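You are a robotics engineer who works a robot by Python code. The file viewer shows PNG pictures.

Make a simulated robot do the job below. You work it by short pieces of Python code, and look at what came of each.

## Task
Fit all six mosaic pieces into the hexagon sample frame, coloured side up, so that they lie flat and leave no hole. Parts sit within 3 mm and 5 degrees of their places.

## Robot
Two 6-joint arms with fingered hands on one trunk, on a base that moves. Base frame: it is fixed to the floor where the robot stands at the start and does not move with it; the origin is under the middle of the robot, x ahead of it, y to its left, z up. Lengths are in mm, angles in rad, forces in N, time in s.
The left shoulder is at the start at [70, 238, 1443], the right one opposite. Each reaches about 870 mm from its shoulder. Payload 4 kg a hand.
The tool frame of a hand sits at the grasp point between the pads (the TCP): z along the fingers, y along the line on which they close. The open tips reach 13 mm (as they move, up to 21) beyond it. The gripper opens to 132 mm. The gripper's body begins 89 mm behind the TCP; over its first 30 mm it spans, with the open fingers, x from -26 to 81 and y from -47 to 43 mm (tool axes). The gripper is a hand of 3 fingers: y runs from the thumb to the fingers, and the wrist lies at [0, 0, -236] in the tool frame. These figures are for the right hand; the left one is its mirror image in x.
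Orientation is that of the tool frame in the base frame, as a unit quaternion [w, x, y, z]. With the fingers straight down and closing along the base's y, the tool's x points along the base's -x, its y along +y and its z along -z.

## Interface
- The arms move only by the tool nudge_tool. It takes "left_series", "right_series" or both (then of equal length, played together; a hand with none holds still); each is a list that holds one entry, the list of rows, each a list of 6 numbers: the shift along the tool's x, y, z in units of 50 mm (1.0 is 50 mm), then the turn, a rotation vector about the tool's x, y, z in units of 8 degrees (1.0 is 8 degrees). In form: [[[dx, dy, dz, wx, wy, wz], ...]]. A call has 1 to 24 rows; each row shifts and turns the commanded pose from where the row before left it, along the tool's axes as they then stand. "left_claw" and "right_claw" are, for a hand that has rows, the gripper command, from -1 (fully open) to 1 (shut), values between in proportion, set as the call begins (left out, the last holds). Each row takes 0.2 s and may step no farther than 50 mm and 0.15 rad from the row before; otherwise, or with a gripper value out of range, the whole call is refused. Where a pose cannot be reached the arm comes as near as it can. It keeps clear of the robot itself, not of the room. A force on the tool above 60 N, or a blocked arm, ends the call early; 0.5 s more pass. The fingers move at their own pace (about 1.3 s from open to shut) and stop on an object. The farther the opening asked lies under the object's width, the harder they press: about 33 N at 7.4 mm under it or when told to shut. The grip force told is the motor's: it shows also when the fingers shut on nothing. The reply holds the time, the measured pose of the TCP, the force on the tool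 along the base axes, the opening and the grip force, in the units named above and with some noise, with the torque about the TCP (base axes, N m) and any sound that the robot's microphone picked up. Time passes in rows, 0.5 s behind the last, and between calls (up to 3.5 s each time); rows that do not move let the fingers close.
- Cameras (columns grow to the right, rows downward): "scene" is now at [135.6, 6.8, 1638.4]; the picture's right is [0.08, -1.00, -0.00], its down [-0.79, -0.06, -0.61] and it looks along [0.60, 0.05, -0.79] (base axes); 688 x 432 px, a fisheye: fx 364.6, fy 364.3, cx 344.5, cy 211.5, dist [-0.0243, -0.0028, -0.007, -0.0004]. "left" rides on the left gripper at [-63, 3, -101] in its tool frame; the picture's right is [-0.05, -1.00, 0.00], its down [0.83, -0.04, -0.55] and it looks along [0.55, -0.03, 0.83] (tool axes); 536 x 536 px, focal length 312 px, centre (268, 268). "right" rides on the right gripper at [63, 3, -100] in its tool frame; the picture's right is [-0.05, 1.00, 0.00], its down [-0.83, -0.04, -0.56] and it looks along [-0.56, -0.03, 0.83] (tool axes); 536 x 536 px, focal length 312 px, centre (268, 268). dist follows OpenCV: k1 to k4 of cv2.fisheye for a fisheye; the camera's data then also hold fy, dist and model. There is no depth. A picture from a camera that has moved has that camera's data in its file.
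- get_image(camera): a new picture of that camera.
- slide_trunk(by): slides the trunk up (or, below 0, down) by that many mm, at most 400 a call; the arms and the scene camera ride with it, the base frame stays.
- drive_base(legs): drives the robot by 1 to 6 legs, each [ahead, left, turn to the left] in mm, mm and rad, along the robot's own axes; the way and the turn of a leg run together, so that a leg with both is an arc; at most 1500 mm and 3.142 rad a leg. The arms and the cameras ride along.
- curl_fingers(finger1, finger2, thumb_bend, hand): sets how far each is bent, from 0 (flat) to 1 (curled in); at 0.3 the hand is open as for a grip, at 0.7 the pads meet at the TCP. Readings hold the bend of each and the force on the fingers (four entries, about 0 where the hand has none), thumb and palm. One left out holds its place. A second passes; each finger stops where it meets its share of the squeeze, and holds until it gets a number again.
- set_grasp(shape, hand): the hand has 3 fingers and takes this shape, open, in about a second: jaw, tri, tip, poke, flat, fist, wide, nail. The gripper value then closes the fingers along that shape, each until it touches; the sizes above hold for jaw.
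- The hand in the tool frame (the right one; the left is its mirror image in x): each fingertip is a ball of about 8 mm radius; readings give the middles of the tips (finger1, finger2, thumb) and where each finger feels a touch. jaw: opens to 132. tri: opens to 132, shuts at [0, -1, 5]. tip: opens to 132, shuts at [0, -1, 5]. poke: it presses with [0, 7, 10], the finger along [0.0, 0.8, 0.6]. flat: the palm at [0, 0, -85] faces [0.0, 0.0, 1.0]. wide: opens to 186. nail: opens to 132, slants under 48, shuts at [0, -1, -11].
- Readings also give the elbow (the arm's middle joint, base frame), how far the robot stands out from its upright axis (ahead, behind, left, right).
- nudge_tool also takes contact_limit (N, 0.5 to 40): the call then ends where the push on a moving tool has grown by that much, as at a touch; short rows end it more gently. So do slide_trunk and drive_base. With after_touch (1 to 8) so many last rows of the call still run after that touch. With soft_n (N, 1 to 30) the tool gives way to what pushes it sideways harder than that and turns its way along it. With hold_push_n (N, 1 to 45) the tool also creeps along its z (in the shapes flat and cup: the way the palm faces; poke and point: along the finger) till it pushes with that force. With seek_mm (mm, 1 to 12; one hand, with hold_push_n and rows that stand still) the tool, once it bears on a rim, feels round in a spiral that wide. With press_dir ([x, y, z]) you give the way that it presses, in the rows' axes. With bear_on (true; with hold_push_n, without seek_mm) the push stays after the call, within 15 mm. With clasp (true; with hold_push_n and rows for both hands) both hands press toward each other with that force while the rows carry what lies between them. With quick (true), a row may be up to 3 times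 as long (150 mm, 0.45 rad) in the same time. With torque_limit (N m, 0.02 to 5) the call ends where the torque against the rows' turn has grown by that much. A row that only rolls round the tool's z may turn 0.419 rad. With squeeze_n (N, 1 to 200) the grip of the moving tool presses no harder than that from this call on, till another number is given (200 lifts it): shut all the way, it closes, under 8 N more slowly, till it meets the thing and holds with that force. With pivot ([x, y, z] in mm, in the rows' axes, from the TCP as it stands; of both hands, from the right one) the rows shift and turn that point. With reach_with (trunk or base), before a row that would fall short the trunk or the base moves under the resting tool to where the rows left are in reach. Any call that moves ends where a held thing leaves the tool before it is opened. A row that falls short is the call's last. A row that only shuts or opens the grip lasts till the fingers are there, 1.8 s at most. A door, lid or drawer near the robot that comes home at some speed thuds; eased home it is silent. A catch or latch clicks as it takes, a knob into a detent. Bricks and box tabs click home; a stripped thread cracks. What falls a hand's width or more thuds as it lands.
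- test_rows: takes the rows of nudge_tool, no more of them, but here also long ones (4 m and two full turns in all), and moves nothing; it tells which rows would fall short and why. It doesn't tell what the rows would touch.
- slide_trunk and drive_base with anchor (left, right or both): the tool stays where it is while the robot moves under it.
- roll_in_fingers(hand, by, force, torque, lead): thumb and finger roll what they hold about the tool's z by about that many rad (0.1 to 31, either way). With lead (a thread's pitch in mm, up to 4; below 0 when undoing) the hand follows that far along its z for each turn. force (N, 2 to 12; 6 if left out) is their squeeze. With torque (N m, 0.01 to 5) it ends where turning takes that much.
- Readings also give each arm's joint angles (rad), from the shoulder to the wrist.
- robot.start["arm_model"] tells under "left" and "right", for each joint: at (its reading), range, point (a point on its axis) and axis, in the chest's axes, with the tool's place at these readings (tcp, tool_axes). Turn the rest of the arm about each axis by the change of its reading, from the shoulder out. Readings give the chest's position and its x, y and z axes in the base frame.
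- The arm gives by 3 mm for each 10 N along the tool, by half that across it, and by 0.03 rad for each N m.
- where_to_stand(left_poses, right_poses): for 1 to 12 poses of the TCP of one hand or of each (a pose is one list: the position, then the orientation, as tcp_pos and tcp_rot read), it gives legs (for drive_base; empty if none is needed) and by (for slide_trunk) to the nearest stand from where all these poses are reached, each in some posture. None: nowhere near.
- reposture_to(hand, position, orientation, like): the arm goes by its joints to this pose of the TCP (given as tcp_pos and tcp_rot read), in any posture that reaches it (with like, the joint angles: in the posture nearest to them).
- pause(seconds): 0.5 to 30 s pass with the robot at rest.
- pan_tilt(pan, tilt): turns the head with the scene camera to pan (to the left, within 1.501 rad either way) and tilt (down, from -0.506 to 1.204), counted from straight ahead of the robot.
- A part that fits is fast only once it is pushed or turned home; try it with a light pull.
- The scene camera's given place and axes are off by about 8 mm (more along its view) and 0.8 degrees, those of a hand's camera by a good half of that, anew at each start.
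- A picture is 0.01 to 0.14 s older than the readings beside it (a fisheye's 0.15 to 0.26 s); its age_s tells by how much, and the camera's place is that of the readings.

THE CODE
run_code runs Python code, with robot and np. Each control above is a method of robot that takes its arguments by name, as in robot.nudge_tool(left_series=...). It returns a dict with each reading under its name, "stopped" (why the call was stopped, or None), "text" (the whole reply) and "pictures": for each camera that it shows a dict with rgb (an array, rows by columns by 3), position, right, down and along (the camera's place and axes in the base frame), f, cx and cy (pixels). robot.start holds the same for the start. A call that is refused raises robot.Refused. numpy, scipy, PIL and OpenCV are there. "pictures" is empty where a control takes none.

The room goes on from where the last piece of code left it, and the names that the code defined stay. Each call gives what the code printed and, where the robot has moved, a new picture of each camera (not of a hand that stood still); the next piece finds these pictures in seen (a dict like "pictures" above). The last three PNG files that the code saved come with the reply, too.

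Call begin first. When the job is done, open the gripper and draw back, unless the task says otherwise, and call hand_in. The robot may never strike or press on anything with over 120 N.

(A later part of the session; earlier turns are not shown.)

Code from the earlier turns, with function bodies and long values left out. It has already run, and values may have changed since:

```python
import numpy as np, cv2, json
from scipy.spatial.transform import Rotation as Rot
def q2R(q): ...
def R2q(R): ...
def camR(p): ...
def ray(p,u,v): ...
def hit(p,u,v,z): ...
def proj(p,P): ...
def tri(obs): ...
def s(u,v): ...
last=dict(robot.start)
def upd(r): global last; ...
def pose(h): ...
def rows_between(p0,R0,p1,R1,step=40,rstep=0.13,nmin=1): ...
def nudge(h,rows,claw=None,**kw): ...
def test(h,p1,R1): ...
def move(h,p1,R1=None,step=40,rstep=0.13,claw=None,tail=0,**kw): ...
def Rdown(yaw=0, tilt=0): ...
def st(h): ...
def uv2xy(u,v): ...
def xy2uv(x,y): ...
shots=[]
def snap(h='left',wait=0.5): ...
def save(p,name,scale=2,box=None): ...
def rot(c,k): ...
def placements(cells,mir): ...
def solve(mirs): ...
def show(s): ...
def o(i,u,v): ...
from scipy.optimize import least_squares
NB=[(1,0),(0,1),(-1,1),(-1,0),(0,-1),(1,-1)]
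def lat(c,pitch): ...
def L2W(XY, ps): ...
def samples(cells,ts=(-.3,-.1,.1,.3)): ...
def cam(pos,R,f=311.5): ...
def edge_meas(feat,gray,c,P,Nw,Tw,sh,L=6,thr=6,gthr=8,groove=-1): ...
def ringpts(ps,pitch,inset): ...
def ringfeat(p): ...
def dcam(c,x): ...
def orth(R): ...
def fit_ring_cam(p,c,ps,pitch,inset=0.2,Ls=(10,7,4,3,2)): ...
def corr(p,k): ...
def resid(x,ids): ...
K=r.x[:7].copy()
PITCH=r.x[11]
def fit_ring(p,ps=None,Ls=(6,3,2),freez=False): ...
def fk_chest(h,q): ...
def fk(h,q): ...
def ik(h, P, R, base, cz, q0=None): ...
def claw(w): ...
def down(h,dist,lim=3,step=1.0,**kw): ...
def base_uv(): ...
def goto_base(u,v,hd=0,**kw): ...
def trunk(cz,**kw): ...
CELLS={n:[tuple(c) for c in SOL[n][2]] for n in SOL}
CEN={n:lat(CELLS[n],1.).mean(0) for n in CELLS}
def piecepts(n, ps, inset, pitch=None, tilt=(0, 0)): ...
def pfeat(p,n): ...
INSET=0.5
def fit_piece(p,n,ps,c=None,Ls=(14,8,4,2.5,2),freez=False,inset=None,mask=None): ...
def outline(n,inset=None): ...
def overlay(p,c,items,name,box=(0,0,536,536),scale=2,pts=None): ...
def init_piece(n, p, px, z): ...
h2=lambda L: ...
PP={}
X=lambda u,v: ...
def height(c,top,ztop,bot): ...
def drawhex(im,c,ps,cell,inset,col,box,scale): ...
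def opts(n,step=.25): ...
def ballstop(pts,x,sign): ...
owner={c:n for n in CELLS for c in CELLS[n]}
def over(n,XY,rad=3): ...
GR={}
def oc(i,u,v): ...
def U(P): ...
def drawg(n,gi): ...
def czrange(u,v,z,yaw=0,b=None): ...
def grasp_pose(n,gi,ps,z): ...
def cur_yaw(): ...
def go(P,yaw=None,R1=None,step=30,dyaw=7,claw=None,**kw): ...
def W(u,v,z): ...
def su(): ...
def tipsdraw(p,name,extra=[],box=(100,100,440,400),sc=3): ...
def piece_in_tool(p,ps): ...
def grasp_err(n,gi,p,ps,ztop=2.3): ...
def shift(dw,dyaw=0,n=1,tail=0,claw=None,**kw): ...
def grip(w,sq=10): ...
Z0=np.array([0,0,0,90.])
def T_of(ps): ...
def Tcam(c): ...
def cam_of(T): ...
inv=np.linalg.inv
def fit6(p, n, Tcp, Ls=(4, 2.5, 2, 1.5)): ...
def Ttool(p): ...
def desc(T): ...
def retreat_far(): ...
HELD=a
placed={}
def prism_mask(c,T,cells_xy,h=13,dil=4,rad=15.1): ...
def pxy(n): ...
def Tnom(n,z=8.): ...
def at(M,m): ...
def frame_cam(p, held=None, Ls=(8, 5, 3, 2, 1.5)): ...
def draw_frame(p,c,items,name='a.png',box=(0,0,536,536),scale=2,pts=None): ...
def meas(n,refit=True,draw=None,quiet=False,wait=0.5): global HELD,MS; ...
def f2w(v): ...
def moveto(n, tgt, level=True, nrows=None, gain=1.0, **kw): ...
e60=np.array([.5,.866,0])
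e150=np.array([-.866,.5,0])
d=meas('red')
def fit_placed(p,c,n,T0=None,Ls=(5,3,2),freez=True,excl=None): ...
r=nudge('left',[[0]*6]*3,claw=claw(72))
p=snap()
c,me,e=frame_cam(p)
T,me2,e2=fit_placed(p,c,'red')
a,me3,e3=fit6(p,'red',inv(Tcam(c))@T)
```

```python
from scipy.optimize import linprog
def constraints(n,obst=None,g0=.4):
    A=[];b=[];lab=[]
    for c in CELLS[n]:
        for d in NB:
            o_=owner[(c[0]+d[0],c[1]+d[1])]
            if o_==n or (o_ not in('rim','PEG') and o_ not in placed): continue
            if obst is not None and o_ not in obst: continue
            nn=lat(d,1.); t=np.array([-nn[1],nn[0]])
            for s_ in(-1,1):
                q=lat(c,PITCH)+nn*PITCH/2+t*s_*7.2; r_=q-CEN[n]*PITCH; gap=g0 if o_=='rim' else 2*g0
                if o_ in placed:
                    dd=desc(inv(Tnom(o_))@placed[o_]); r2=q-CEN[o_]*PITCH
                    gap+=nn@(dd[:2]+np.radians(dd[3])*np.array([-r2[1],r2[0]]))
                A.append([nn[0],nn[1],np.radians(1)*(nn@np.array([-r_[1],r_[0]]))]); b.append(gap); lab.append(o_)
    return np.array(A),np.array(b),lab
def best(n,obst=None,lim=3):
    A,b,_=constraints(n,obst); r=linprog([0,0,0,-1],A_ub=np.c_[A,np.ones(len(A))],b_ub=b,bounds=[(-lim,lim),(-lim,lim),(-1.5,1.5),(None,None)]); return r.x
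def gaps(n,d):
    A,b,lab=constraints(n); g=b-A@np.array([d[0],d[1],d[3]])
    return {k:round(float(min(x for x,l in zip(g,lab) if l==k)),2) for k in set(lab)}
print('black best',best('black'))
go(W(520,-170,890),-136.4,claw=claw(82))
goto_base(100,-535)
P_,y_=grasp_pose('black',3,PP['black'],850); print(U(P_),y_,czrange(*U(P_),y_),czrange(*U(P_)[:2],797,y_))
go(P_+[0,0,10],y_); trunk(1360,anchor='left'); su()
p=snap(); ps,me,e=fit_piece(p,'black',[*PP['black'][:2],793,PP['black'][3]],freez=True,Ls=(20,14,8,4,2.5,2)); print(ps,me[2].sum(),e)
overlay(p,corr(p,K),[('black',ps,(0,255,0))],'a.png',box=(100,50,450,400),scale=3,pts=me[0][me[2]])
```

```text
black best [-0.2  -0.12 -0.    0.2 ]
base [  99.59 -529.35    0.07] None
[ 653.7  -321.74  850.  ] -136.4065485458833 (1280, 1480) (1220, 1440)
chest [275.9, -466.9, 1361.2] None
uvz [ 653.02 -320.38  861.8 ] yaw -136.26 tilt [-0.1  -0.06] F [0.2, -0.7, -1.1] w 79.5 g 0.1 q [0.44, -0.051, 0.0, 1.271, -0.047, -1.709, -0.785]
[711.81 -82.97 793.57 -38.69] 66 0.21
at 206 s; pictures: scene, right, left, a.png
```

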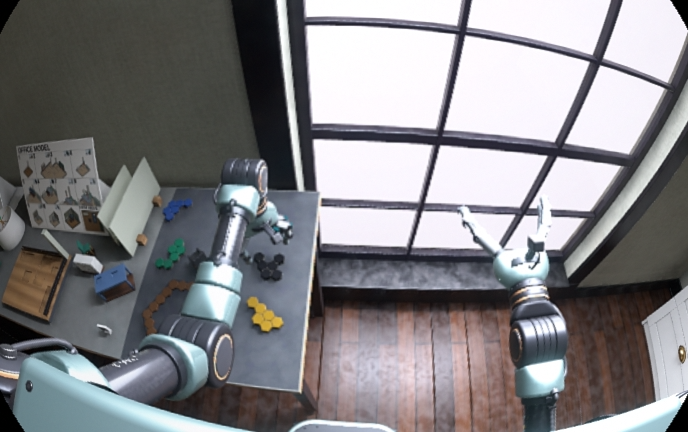

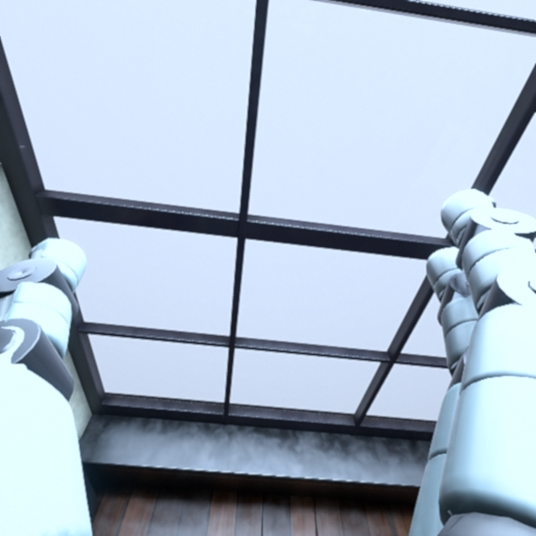

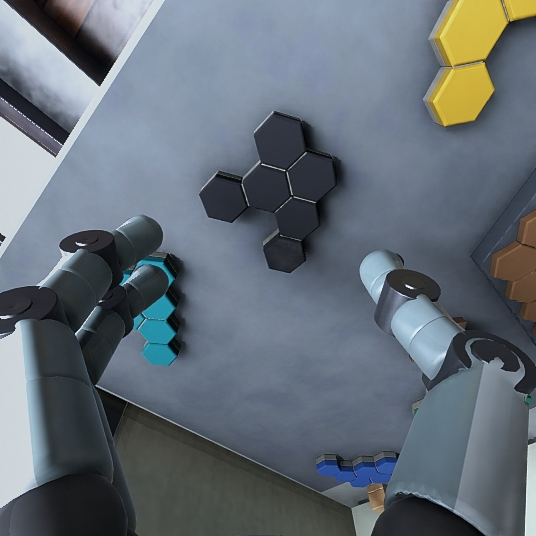

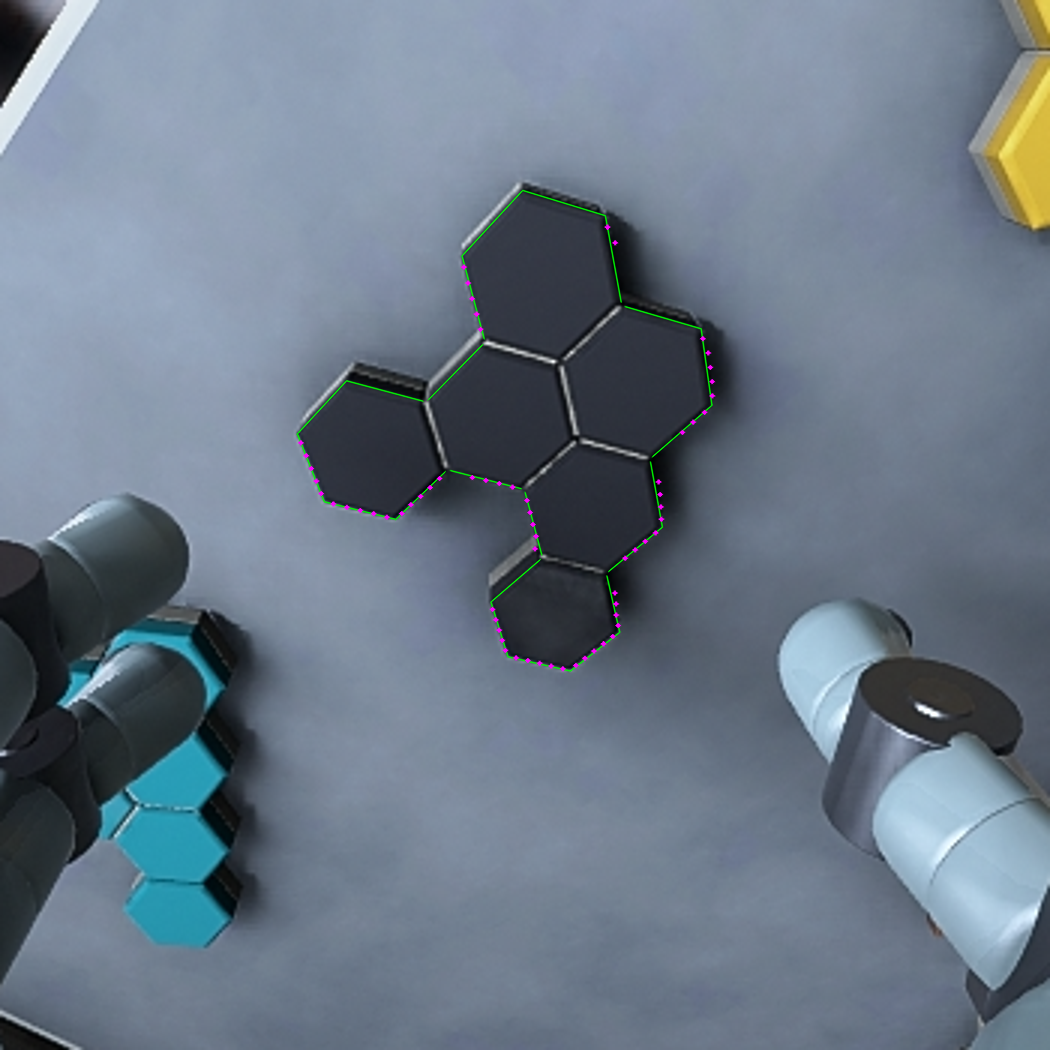

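```python
def pmeas(n,feat,gray,c,P,Nw,Tw,sh,L):
    m,nn,ok=edge_meas(feat,gray,c,P,Nw,Tw,sh,L,thr=8 if n=='black' else 4,groove=1,gthr=6)
    v=np.array(c['position'])-P; facing=np.sum(v*Nw,1)/v[:,2]>(0.02 if L<6 else 9)
    return m,nn,ok&((~sh&~facing)|(sh&(n=='black')))
def fit_piece(p,n,ps,c=None,Ls=(14,8,4,2.5,2),freez=False,inset=None,mask=None):
    c=c or corr(p,K); ps=np.array(ps,float); feat,gray=pfeat(p,n); inset=INSET if inset is None else inset
    for L in Ls:
        P,Nw,Tw,sh=piecepts(n,ps,inset); m,nn,ok=pmeas(n,feat,gray,c,P,Nw,Tw,sh,L)
        if mask is not None: ok&=~at(mask,m)
        w=np.array([1,1,1. if freez and L<6 else 0,1])
        f=lambda x:np.sum((proj(c,piecepts(n,ps+x*w,inset)[0][ok])-m[ok])*nn[ok],1)
        r=least_squares(f,np.zeros(4),loss='soft_l1' if L>6 else 'cauchy',f_scale=.3); ps=ps+r.x*w
    return ps,(m,nn,ok),float(np.median(np.abs(r.fun)).round(2))
def fit6(p,n,Tcp,Ls=(4,2.5,2,1.5)):
    feat,gray=pfeat(p,n); P,Nw,Tw,sh=piecepts(n,Z0,INSET)
    def dT(x):
        T=np.eye(4); T[:3,:3]=Rot.from_rotvec(x[3:]).as_matrix(); T[:3,3]=x[:3]; return T
    for L in Ls:
        c=cam_of(inv(Tcp)); m,nn,ok=pmeas(n,feat,gray,c,P,Nw,Tw,sh,L)
        f=lambda x:np.r_[np.sum((proj(cam_of(inv(Tcp@dT(x))),P[ok])-m[ok])*nn[ok],1),x[3:5]*2]
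        r=least_squares(f,np.zeros(6),loss='cauchy',f_scale=.25,x_scale=[1,1,1,.02,.02,.02]); Tcp=Tcp@dT(r.x)
    return Tcp,(m,nn,ok),float(np.median(np.abs(r.fun)).round(2))
def look(n,gi,ps,ztop=2.3,Ls=(8,4,2.5,2)):
    p=snap(); ps,me,e=fit_piece(p,n,ps,freez=True,Ls=Ls); P_,y_=grasp_err(n,gi,p,ps,ztop)
    print('piece',ps,me[2].sum(),e,'err world',P_-p['tcp'],'dyaw',round(y_-cur_yaw(),2),'top in tool',piece_in_tool(p,ps))
    return p,ps,P_,y_
p,ps,P_,y_=look('black',3,ps)
go(P_+[0,0,18],y_); p,ps,P_,y_=look('black',3,ps)
shift(P_-p['tcp']+[0,0,6],n=3); p,ps,P_,y_=look('black',3,ps)
tipsdraw(p,'a.png',[('black',ps,(0,255,0))])
```

```text
piece [712.   -82.8  793.01 -38.59] 90 0.09 err world [ -3.24  -1.93 -66.29] dyaw -0.03 top in tool [-6.13 -9.24 68.62]
piece [713.29 -81.61 794.47 -38.55] 86 0.12 err world [  1.55   1.97 -16.43] dyaw 0.01 top in tool [-0.54 -6.84 18.75]
piece [713.38 -82.82 793.49 -38.59] 82 0.11 err world [ 0.24 -1.44 -7.11] dyaw -0.03 top in tool [-4.17 -6.51  9.43]
at 209 s; pictures: scene, left, a.png
```

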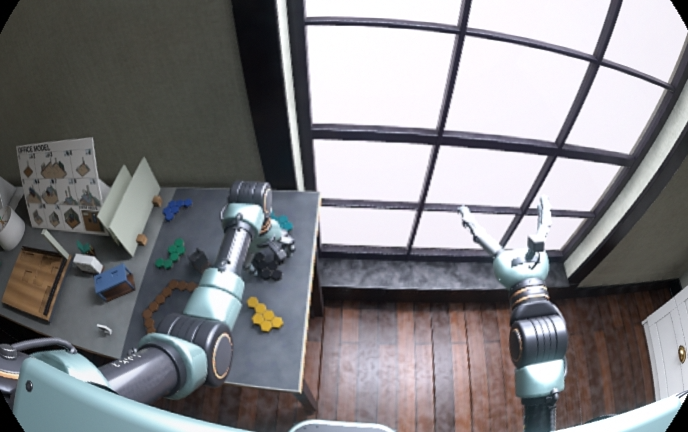

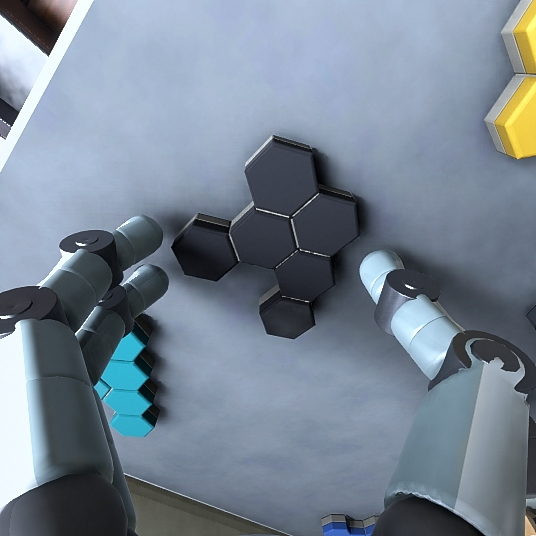

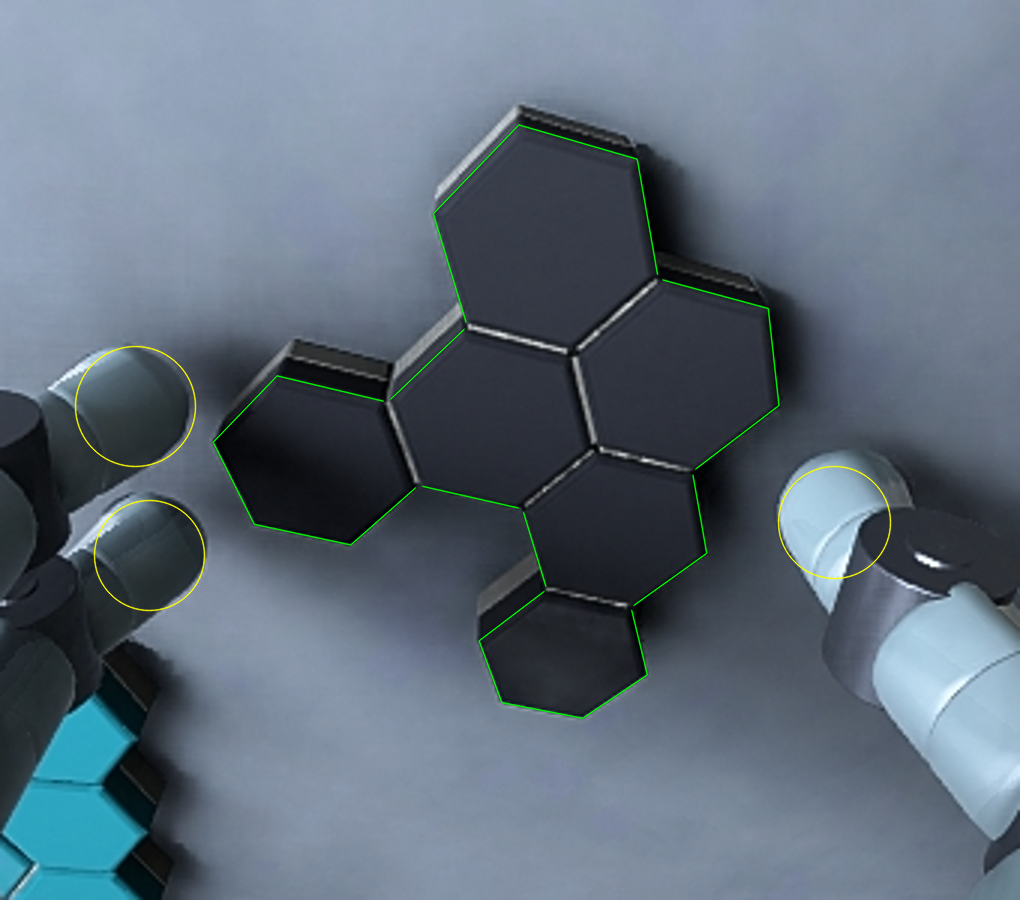

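```python
TIPOFF=np.array([0,.5,0])
def finish_pick(n,gi,ps,ztop=3.,sq=10):
    global HELD
    p,ps,P_,y_=look(n,gi,ps,ztop)
    for k in range(5):
        e=P_-p['tcp']
        if abs(e[2])<.55 and np.linalg.norm(e[:2])<1.5: break
        shift(e*[.6,.6,.85 if k==0 else .7],n=2); p,ps,P_,y_=look(n,gi,ps,ztop)
    grip(GR[n][gi]['w'],sq)
    p,ps,P_,y_=look(n,gi,ps,ztop); T0=inv(Tcam(corr(p,K)))@T_of(ps)
    shift([0,0,25],n=5); p=snap(); HELD,me,e=fit6(p,n,T0); print('lifted, change',desc(inv(T0)@HELD),me[2].sum(),e); su()
    draw_frame(p,cam_of(np.eye(4)),[(n,HELD,0,(0,255,0))],'a.png',box=(100,70,450,400),scale=3,pts=me[0][me[2]])
finish_pick('black',3,ps)
```

```text
piece [713.36 -82.8  793.49 -38.59] 81 0.12 err world [ 0.71 -2.13 -6.31] dyaw -0.03 top in tool [-4.08 -6.59  9.33]
piece [712.07 -82.64 794.61 -38.57] 82 0.14 err world [-2.48  1.13  0.51] dyaw -0.01 top in tool [ -2.6  -10.92   2.53]
piece [712.7  -81.13 794.99 -38.63] 82 0.16 err world [-0.15  0.63  0.69] dyaw -0.07 top in tool [-1.99 -8.61  2.34]
piece [712.46 -82.62 793.96 -38.53] 82 0.16 err world [ 0.51 -2.14 -0.04] dyaw 0.03 top in tool [-4.19 -6.78  3.06]
piece [712.33 -83.83 793.61 -38.63] 83 0.15 err world [ 0.58 -2.17 -1.29] dyaw -0.07 top in tool [-4.16 -6.7   4.31]
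piece [713.78 -82.87 793.95 -38.66] 85 0.15 err world [ 1.83 -0.41  0.85] dyaw -0.1 top in tool [-2.03 -6.38  2.17]
w 58.6 g 10.4 [4.0, 5.6, 0.1, 0.0, 9.1, 0.0] [[-11.0, 35.5, 4.5], [12.6, 38.9, 5.2], [0.7, -37.2, 4.5]] None
piece [712.86 -83.09 794.01 -36.45] 83 0.19 err world [ 1.05 -0.21  0.91] dyaw 2.11 top in tool [-2.52 -7.06  2.11]
lifted, change [ 0.25 -0.06  0.2  -0.13  0.13 -0.41] 98 0.14
uvz [ 649.66 -322.05  821.  ] yaw -136.26 tilt [-0.16  0.04] F [-0.2, 0.0, -1.1] w 58.6 g 10.4 q [0.431, -0.052, 0.0, 1.155, -0.047, -1.587, -0.78]
at 221 s; pictures: scene, left, a.png
```

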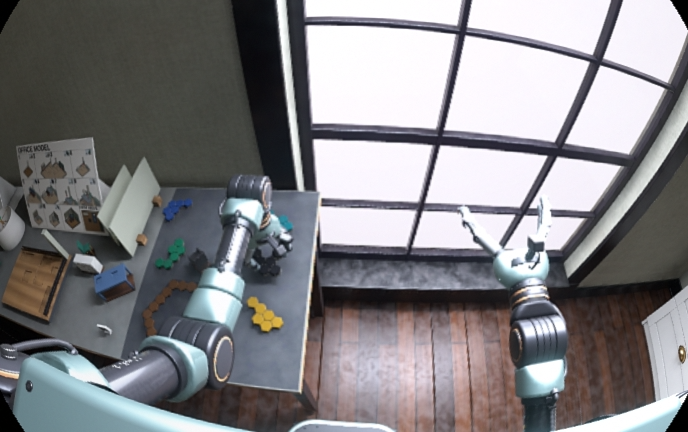

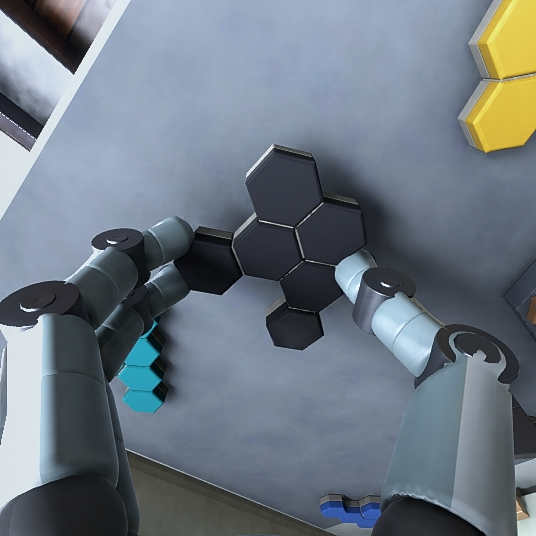

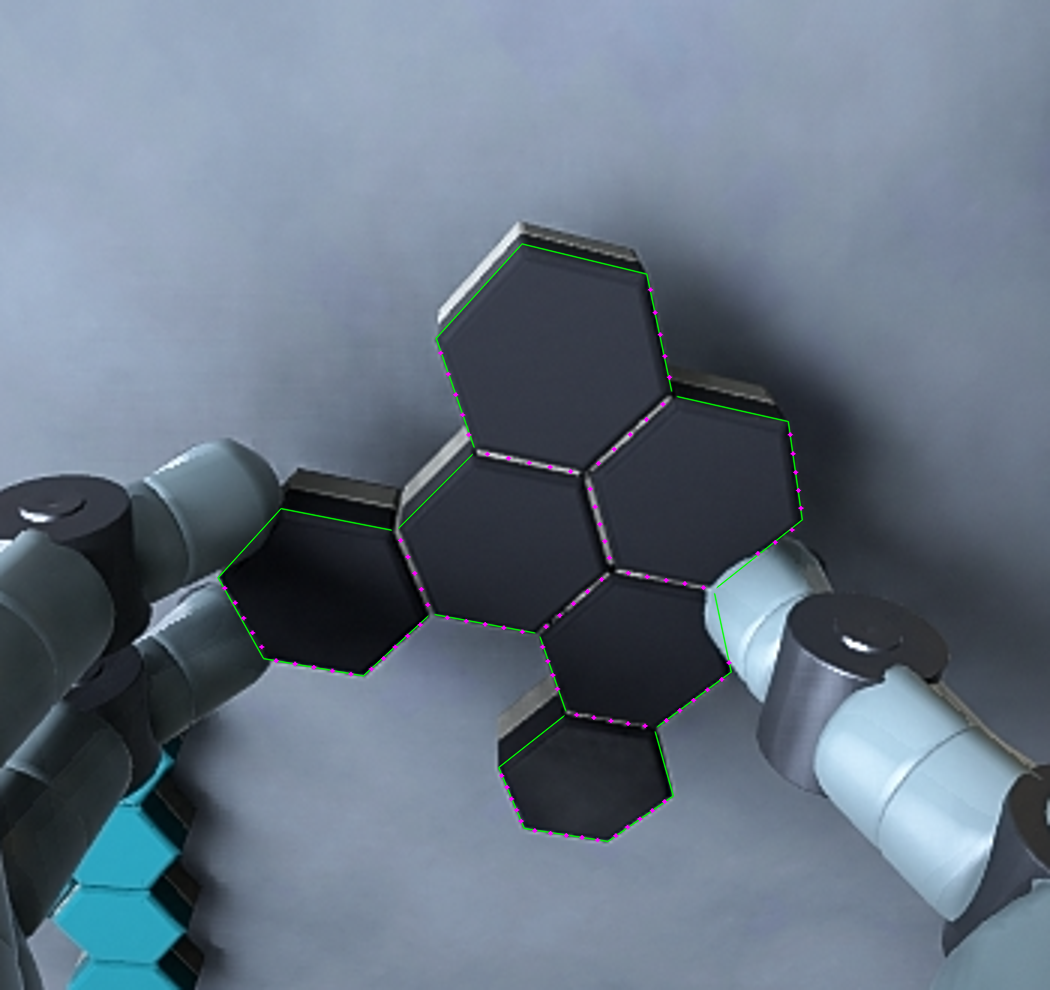

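```python
u,v,z=U(pose('left')[0]); go(W(u,v,890)); go(W(510,-290,890),-78.5); trunk(1400,anchor='left')
goto_base(90,-400)
go(W(450,-130,870)); su()
d=meas('black'); moveto('black',(-2,-1.2,28,0)); d=meas('black',draw='a.png')
```

```text
chest [275.8, -467.1, 1396.0] None
base [  90.45 -408.92   -0.16] None
uvz [ 449.55 -133.98  869.8 ] yaw -78.37 tilt [-0.01 -0.26] F [-0.4, -0.4, -0.7] w 58.5 g 9.9 q [-0.185, 0.154, 0.0, 1.939, 0.157, -1.751, 0.262]
black XYZ,yaw,tilt [ 6.94 24.48 59.66  0.05  0.14 -0.46] ring 181 0.13 pc 94 0.19 F [-0.2, 0.7, -1.2] tcp [468.5  25.  869.8]
black XYZ,yaw,tilt [-3.95 -0.99 29.32  0.11  0.2  -0.37] ring 100 0.11 pc 78 0.13 F [0.9, -0.3, -1.1] tcp [441.1  26.1 839.2]
at 231 s; pictures: scene, right, left, a.png
```

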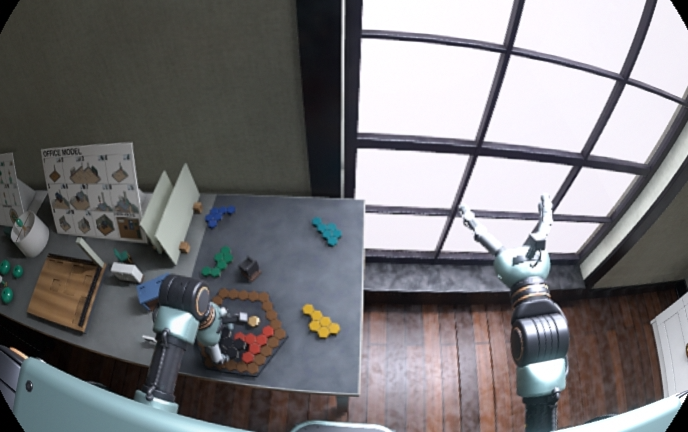

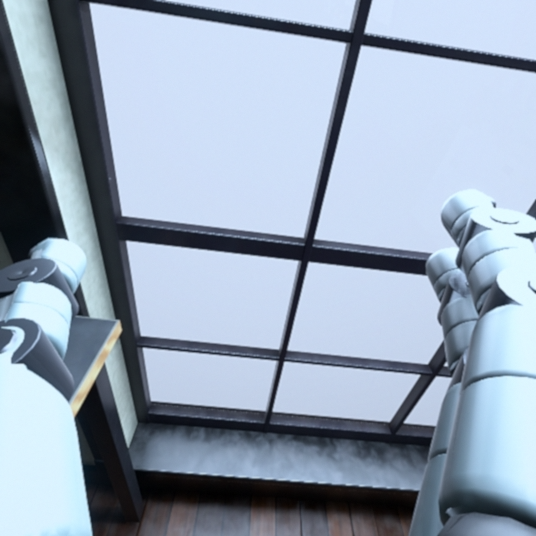

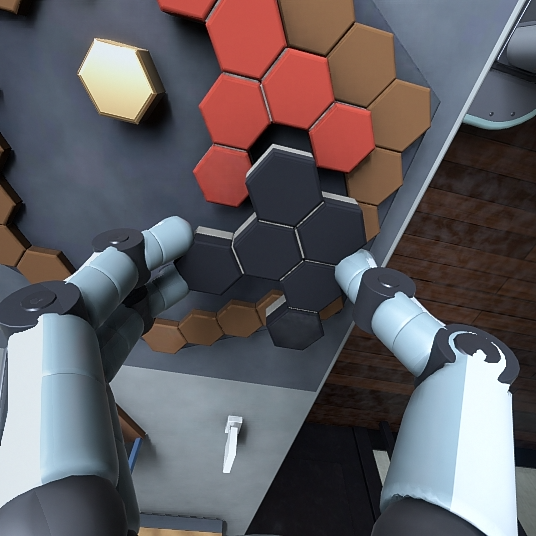

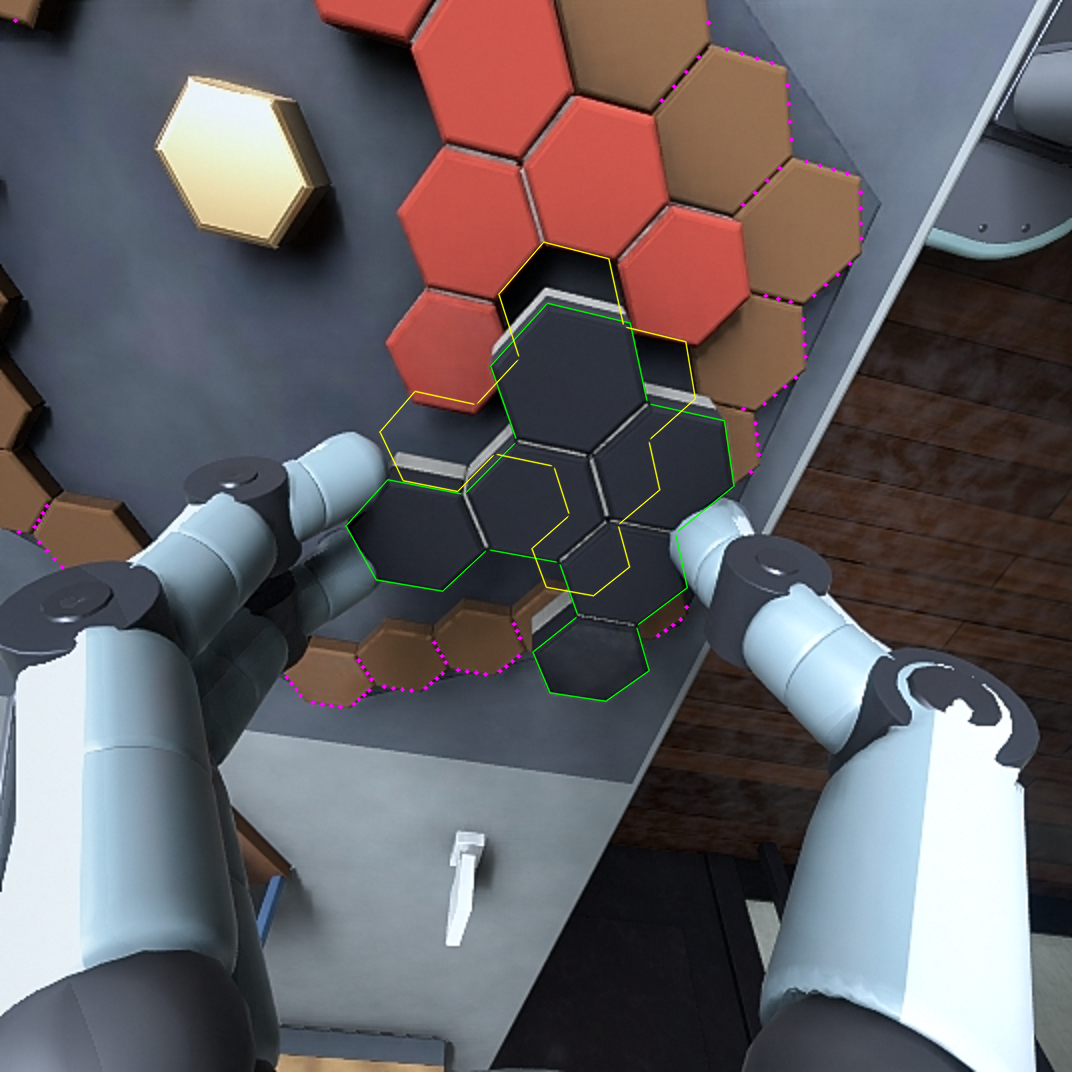

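```python
def refit_placed(p,c,held=None,names=None,quiet=False):
    for k in (names or list(placed)):
        M=np.zeros((536,536),bool)
        if held is not None: M|=prism_mask(c,Tcam(c)@HELD,pxy(held))
        T,me,e=fit_placed(p,c,k,freez=False,excl=M,T0=None)
        if not quiet: print('  placed',k,desc(inv(Tnom(k))@T)[:4],me[2].sum(),e)
        if me[2].sum()>=25 and e<.25: placed[k]=T
def servo(n,tgt,zend,dz=1.5,tol=.45,maxit=14,lim=3,gain=.6,tiltmax=1.3):
    tgt=np.array(tgt,float); d=MS['d']
    for k in range(maxit):
        e=tgt[:2]-d[:2]; ey=tgt[2]-d[3]; lat_ok=np.linalg.norm(e)<tol and abs(ey)<.45
        if d[2]<zend+.5 and lat_ok: return 'ok'
        stepz=-min(dz,max(0,d[2]-zend))
        r=shift(f2w([*(e*gain),stepz]),dyaw=ey*.7 if abs(ey)>.25 else 0,n=2,contact_limit=lim)
        d=meas(n,quiet=True); print('   ',d,gaps(n,d),'F',last['left_contact_force'],last['left_finger forces'][:2],last['left_finger forces'][4],'STOP' if r['stopped'] else '')
        if r['stopped']: return 'force'
        if np.hypot(d[4],d[5])>tiltmax: return 'tilt'
    return 'maxit'
refit_placed(MS['p'],MS['c'],'black'); print(best('black'),best('black',['red'],2))
shift(f2w([1.2,-.2,-9]),n=3); d=meas('black')
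print(servo('black',(-1.9,-1.3,0.1),14.5))
```

```text
placed red [-0.27  0.09 -0.17  0.89] 65 0.11
[-0.15 -0.09 -0.    0.25] [-2.   -1.93  0.89  0.8 ]
black XYZ,yaw,tilt [-2.44 -0.61 19.6   0.13 -0.02 -0.19] ring 107 0.11 pc 73 0.14 F [0.7, -0.3, -1.6] tcp [441.6  24.4 828.9]
    [-1.51 -0.76 18.15  0.09  0.02 -0.06] {'red': 0.36, 'rim': -1.1} F [0.4, 0.4, -1.8] [4.1, 5.6] 9.6 
    [-1.58 -1.39 16.07  0.11  0.04 -0.09] {'red': 0.55, 'rim': -1.65} F [-0.3, 0.1, 0.1] [4.1, 5.6] 9.6 
    [-1.79 -1.61 14.65  0.11  0.01 -0.19] {'red': 0.45, 'rim': -1.95} F [0.9, 0.3, -1.6] [4.1, 5.6] 9.6 
ok
at 236 s; pictures: scene, left
```

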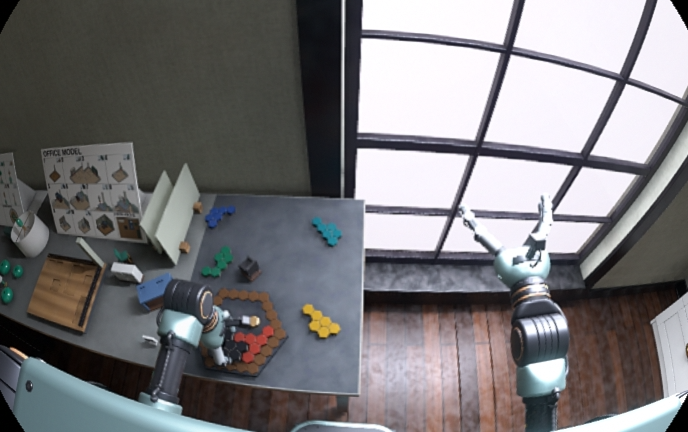

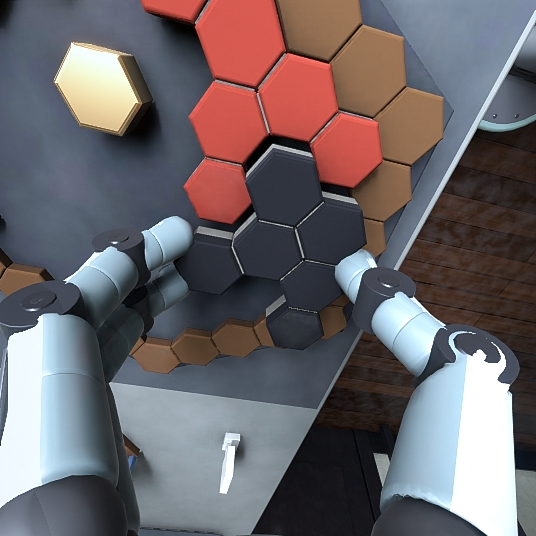

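```python
s1=servo('black',(-1.8,-1.3,0.1),10); print(s1)
if s1=='ok':
    print(servo('black',(0.2,0.35,0.),6.5,dz=1.2,lim=4))
    refit_placed(MS['p'],MS['c'],'black'); print(best('black'),gaps('black',MS['d']))
```

```text
[-1.86 -1.81 13.22  0.1  -0.08 -0.21] {'red': 0.32, 'rim': -2.15} F [-0.7, -0.9, -0.3] [4.0, 5.6] 9.6 
    [-1.89 -0.97 12.24  0.1  -0.11 -0.19] {'red': 0.34, 'rim': -1.48} F [-0.1, 0.2, -0.8] [4.1, 5.6] 9.6 
    [-1.88 -1.16  9.81  0.09 -0.12 -0.08] {'red': 0.52, 'rim': -1.59} F [0.1, 0.2, -0.6] [4.1, 5.6] 9.6 
ok
    [-1.07  0.12  9.72  0.16 -1.72  0.27] {'red': -0.22, 'rim': -0.65} F [1.1, -0.2, -0.6] [4.3, 5.4] 9.6 
tilt
  placed red [-0.36  0.21 -0.17  0.81] 44 0.17
[-0.09 -0.05 -0.    0.31] {'red': -0.02, 'rim': -0.65}
at 241 s; pictures: scene, left
```

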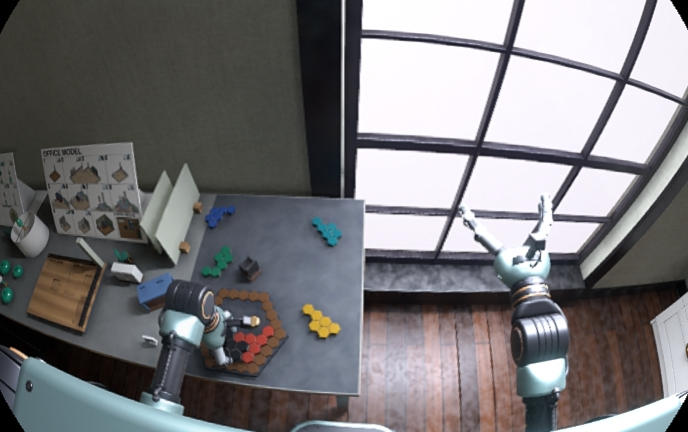

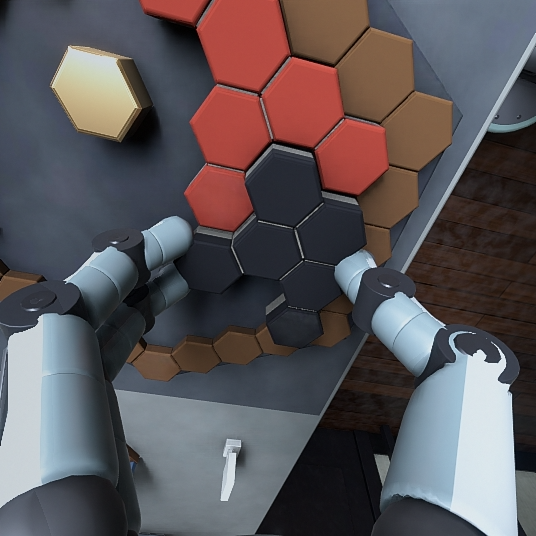

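```python
d=meas('black'); a,me,e=fit6(MS['p'],'black',HELD,Ls=(1.5,))
draw_frame(MS['p'],MS['c'],[('black',MS['T'],0,(0,255,0)),('black',MS['T'],-12.5,(0,255,255))],'a.png',box=(150,100,420,370),scale=4,pts=me[0][me[2]])
```

```text
black XYZ,yaw,tilt [-1.02  0.09  9.67  0.14 -1.7   0.27] ring 111 0.12 pc 72 0.13 F [0.3, 1.0, -0.1] tcp [442.5  23.8 819.8]
at 241 s; pictures: scene, a.png
```

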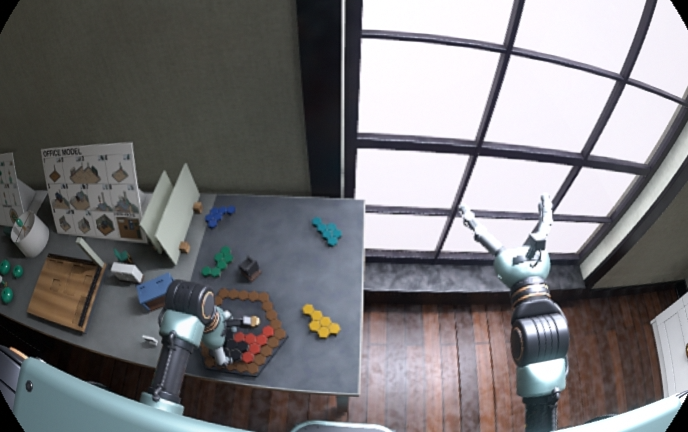

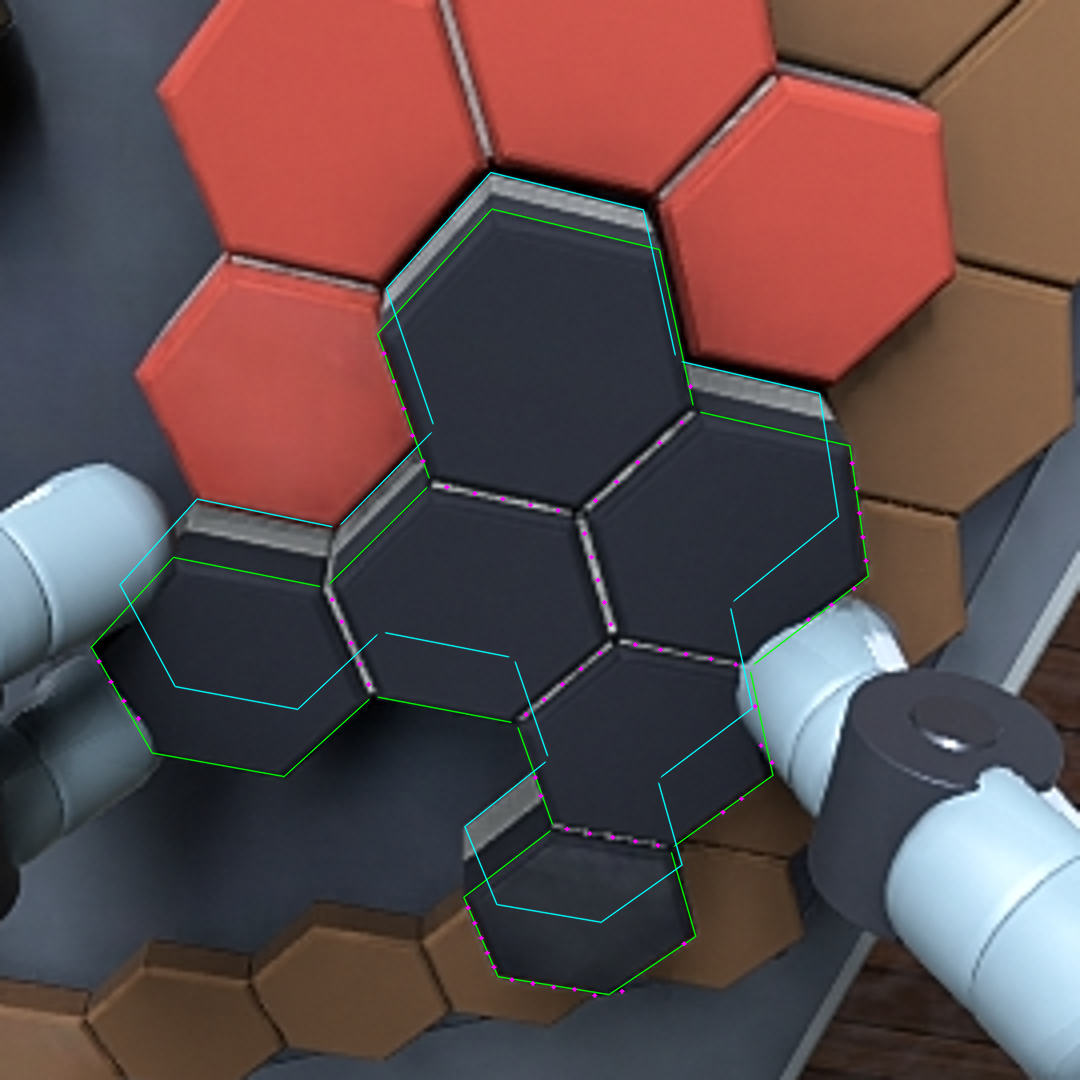

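```python
shift(f2w([.8,-.2,0]),contact_limit=4); d=meas('black'); print(gaps('black',d))
print(servo('black',(0.2,0.2,0.),6.5,dz=1.2,lim=4,tiltmax=2.5,maxit=6,tol=.4))
refit_placed(MS['p'],MS['c'],'black'); print(best('black'),gaps('black',MS['d']))
```

```text
black XYZ,yaw,tilt [-0.09 -0.18  9.6   0.14 -1.69  0.21] ring 111 0.11 pc 72 0.12 F [1.3, 0.1, -1.5] tcp [443.2  22.5 820.3]
{'red': 0.42, 'rim': 0.12}
    [-0.17  0.54  8.59  0.15 -1.57  0.29] {'red': -0.14, 'rim': 0.25} F [-0.5, 0.0, -0.6] [4.2, 5.3] 9.6 
    [ 0.27 -0.03  6.85  0.1  -1.65  0.31] {'red': 0.03, 'rim': 0.16} F [-0.2, -0.3, -0.9] [4.2, 5.4] 9.8 
ok
  placed red [ 0.18  0.28 -0.17  0.26] 44 0.15
[ 0.18  0.32 -0.    0.58] {'red': 0.64, 'rim': 0.16}
at 245 s; pictures: scene
```

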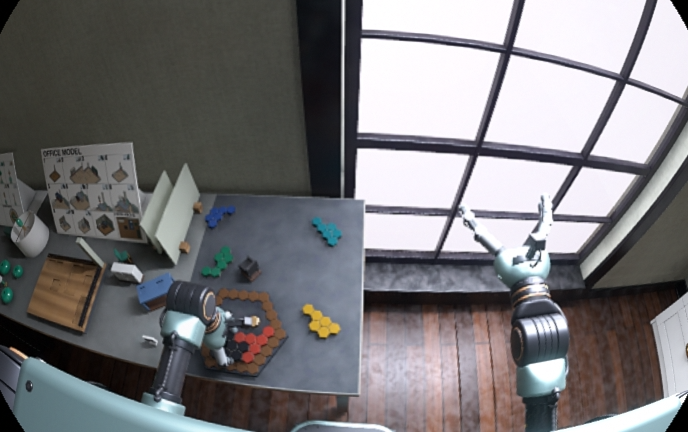

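```python
print(servo('black',(-0.1,0.45,0.),3.2,dz=1.2,lim=3,tiltmax=2.8,maxit=6,tol=.5))
```

```text
[ 0.18 -0.31  5.84  0.12 -1.66  0.33] {'red': 0.46, 'rim': -0.05} F [-0.5, 0.4, -1.2] [4.3, 5.4] 9.7 
    [ 0.13  0.48  4.78  0.12 -1.66  0.38] {'red': 0.4, 'rim': 0.54} F [-0.3, 0.0, -1.2] [4.2, 5.4] 9.7 
    [ 0.15  0.18  3.76  0.17 -1.71  0.46] {'red': 0.64, 'rim': 0.35} F [0.1, -0.2, -0.7] [4.3, 5.4] 9.6 
    [ 0.16  0.05  3.67  0.13 -0.5   0.35] {'red': 0.78, 'rim': 0.26} F [-0.3, 0.6, -0.3] [4.3, 5.8] 10.2 STOP
force
at 250 s; pictures: scene, left
```

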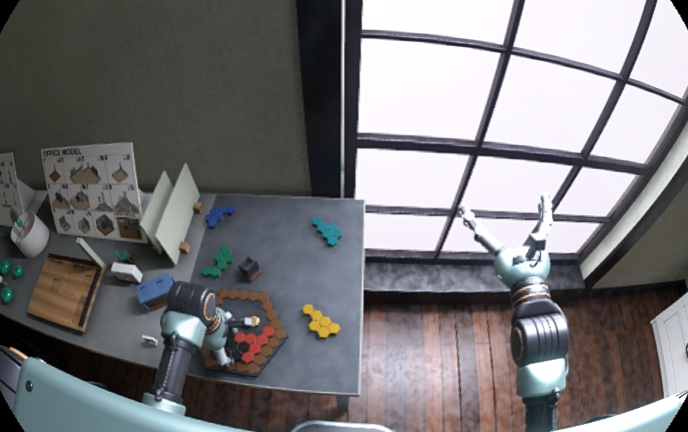

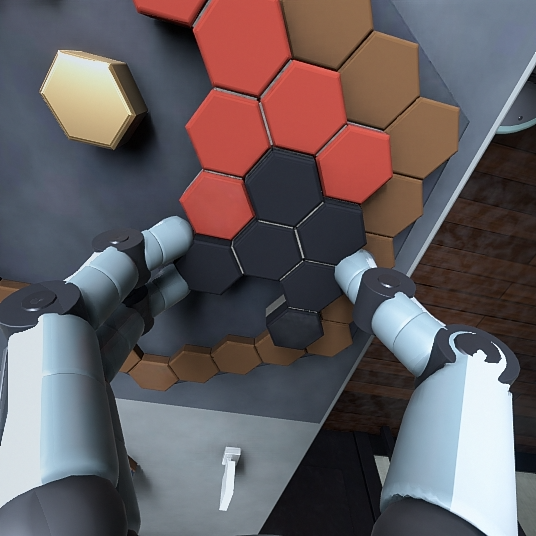

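```python
def release(n,w,lift=30):
    r=nudge('left',[[0]*6]*3,claw=claw(w)); print(r['stopped'],[l for l in r['text'].split('\n') if 'sound' in l or 'heard' in l])
    shift([0,0,lift],n=5); p=snap(); placed[n]=Tnom(n); return check(p,[n])
def check(p,names=None,name='a.png',box=(0,0,536,450),scale=2):
    c,me,e=frame_cam(p); print('ring',me[2].sum(),e); items=[]
    for k in names or list(placed):
        T,me2,e2=fit_placed(p,c,k,freez=False); a,me3,e3=fit6(p,k,inv(Tcam(c))@T,Ls=(2.5,2,1.5))
        print(k,desc(inv(Tnom(k))@T)[[0,1,3]],me2[2].sum(),e2,'| 6dof',desc(inv(Tnom(k))@Tcam(c)@a),e3)
        if me2[2].sum()>=25 and e2<.3: placed[k]=T
        items.append((k,T,0,(0,255,0)))
    draw_frame(p,c,items,name,box=box,scale=scale); return c
release('black',72); check(shots[-1],['red','black']);
```

```text
None []
ring 142 0.09
black [-0.16 -0.07  0.31] 84 0.16 | 6dof [ 0.09  0.05  0.48  0.27 -0.23  0.29] 0.13
ring 141 0.09
red [0.22 0.27 0.15] 72 0.11 | 6dof [ 0.23  0.25  0.02  0.13 -0.16 -0.18] 0.09
black [-0.15 -0.07  0.31] 84 0.16 | 6dof [ 0.09  0.05  0.47  0.27 -0.23  0.29] 0.13
at 253 s; pictures: scene, left, a.png
```

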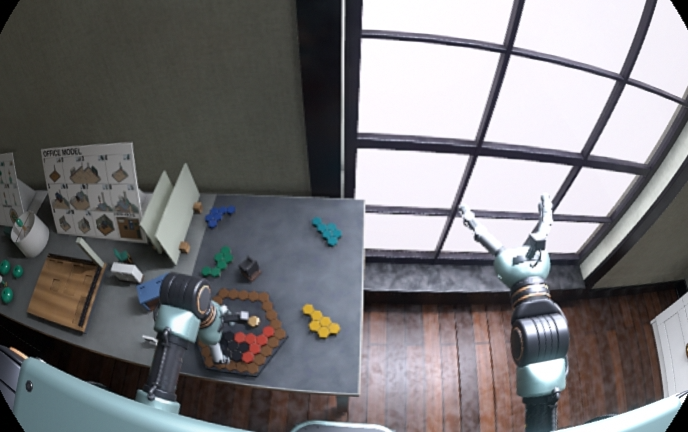

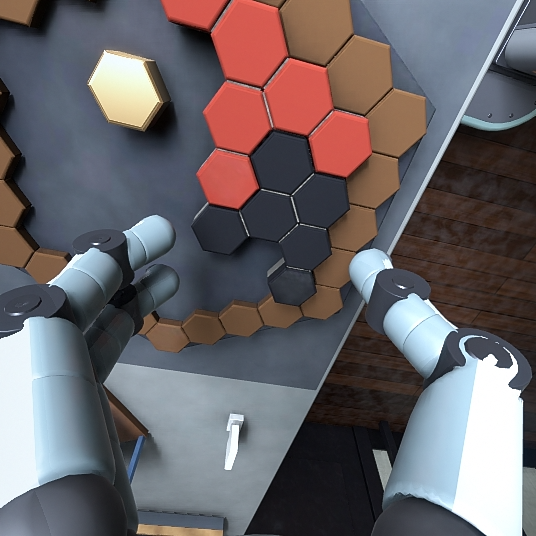

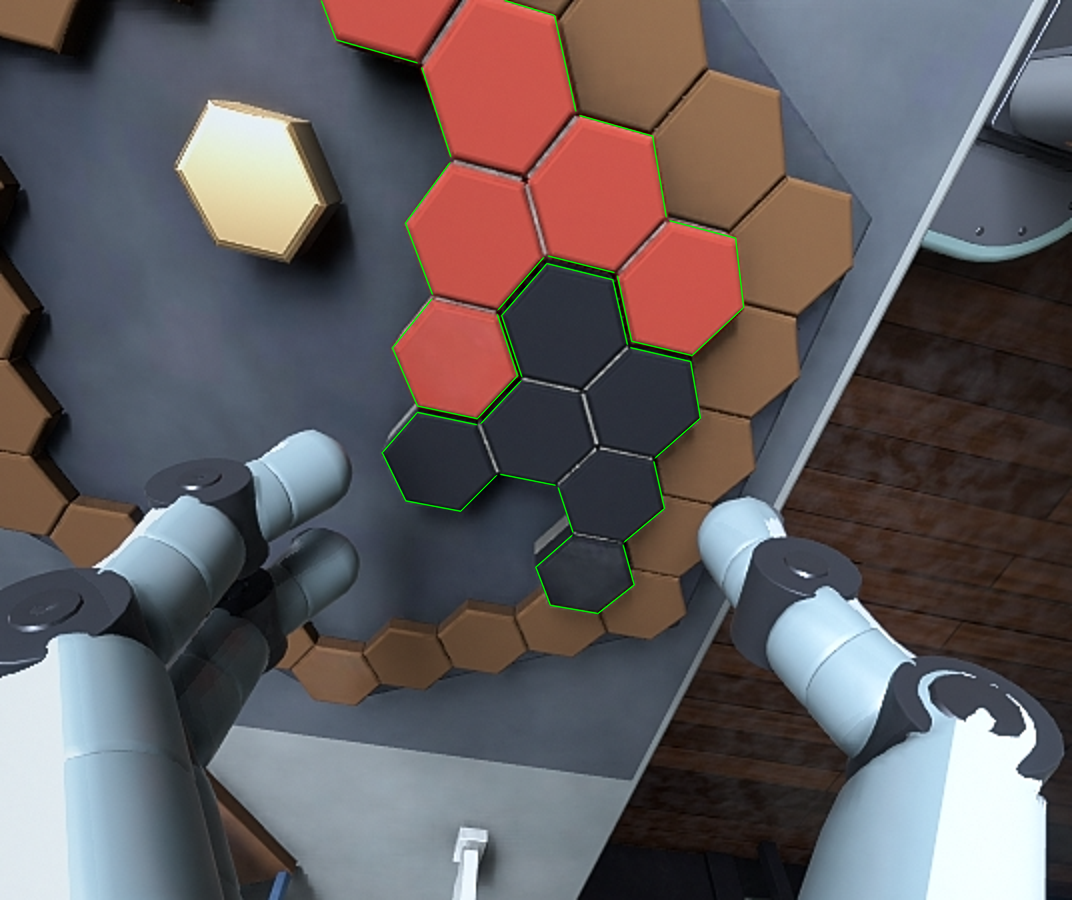

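```python
placed['black']=Tnom('black')@T_of([0,0,0,90.3])
P_,y_=grasp_pose('green',0,PP['green'],850); print(U(P_),y_,czrange(*U(P_)[:2],880,y_),czrange(*U(P_)[:2],797,y_))
u,v,z=U(pose('left')[0]); go(W(u+30,v,885),claw=claw(56))
go(W(560,-50,885),y_); trunk(1350,anchor='left'); go(P_+[0,0,15],y_); su()
p,ps,P_,y_=look('green',0,[*PP['green'][:2],793.5,PP['green'][3]],Ls=(20,14,8,4,2.5,2))
overlay(p,corr(p,K),[('green',ps,(255,0,0))],'a.png')
```

```text
[634.71 -39.15 850.  ] -28.42805954067171 (1280, 1480) (1200, 1420)
chest [223.3, -349.8, 1352.6] None
uvz [634.91 -40.5  865.  ] yaw -28.19 tilt [0.02 0.23] F [-0.2, -0.8, 1.1] w 55.8 g 0.1 q [0.431, 0.293, 0.0, 1.272, 0.264, -1.712, 0.993]
piece [624.5  178.11 794.01 141.29] 70 0.07 err world [ -2.34   3.45 -68.19] dyaw -0.22 top in tool [-12.71   3.4   70.51]
at 260 s; pictures: scene, right, left, a.png
```

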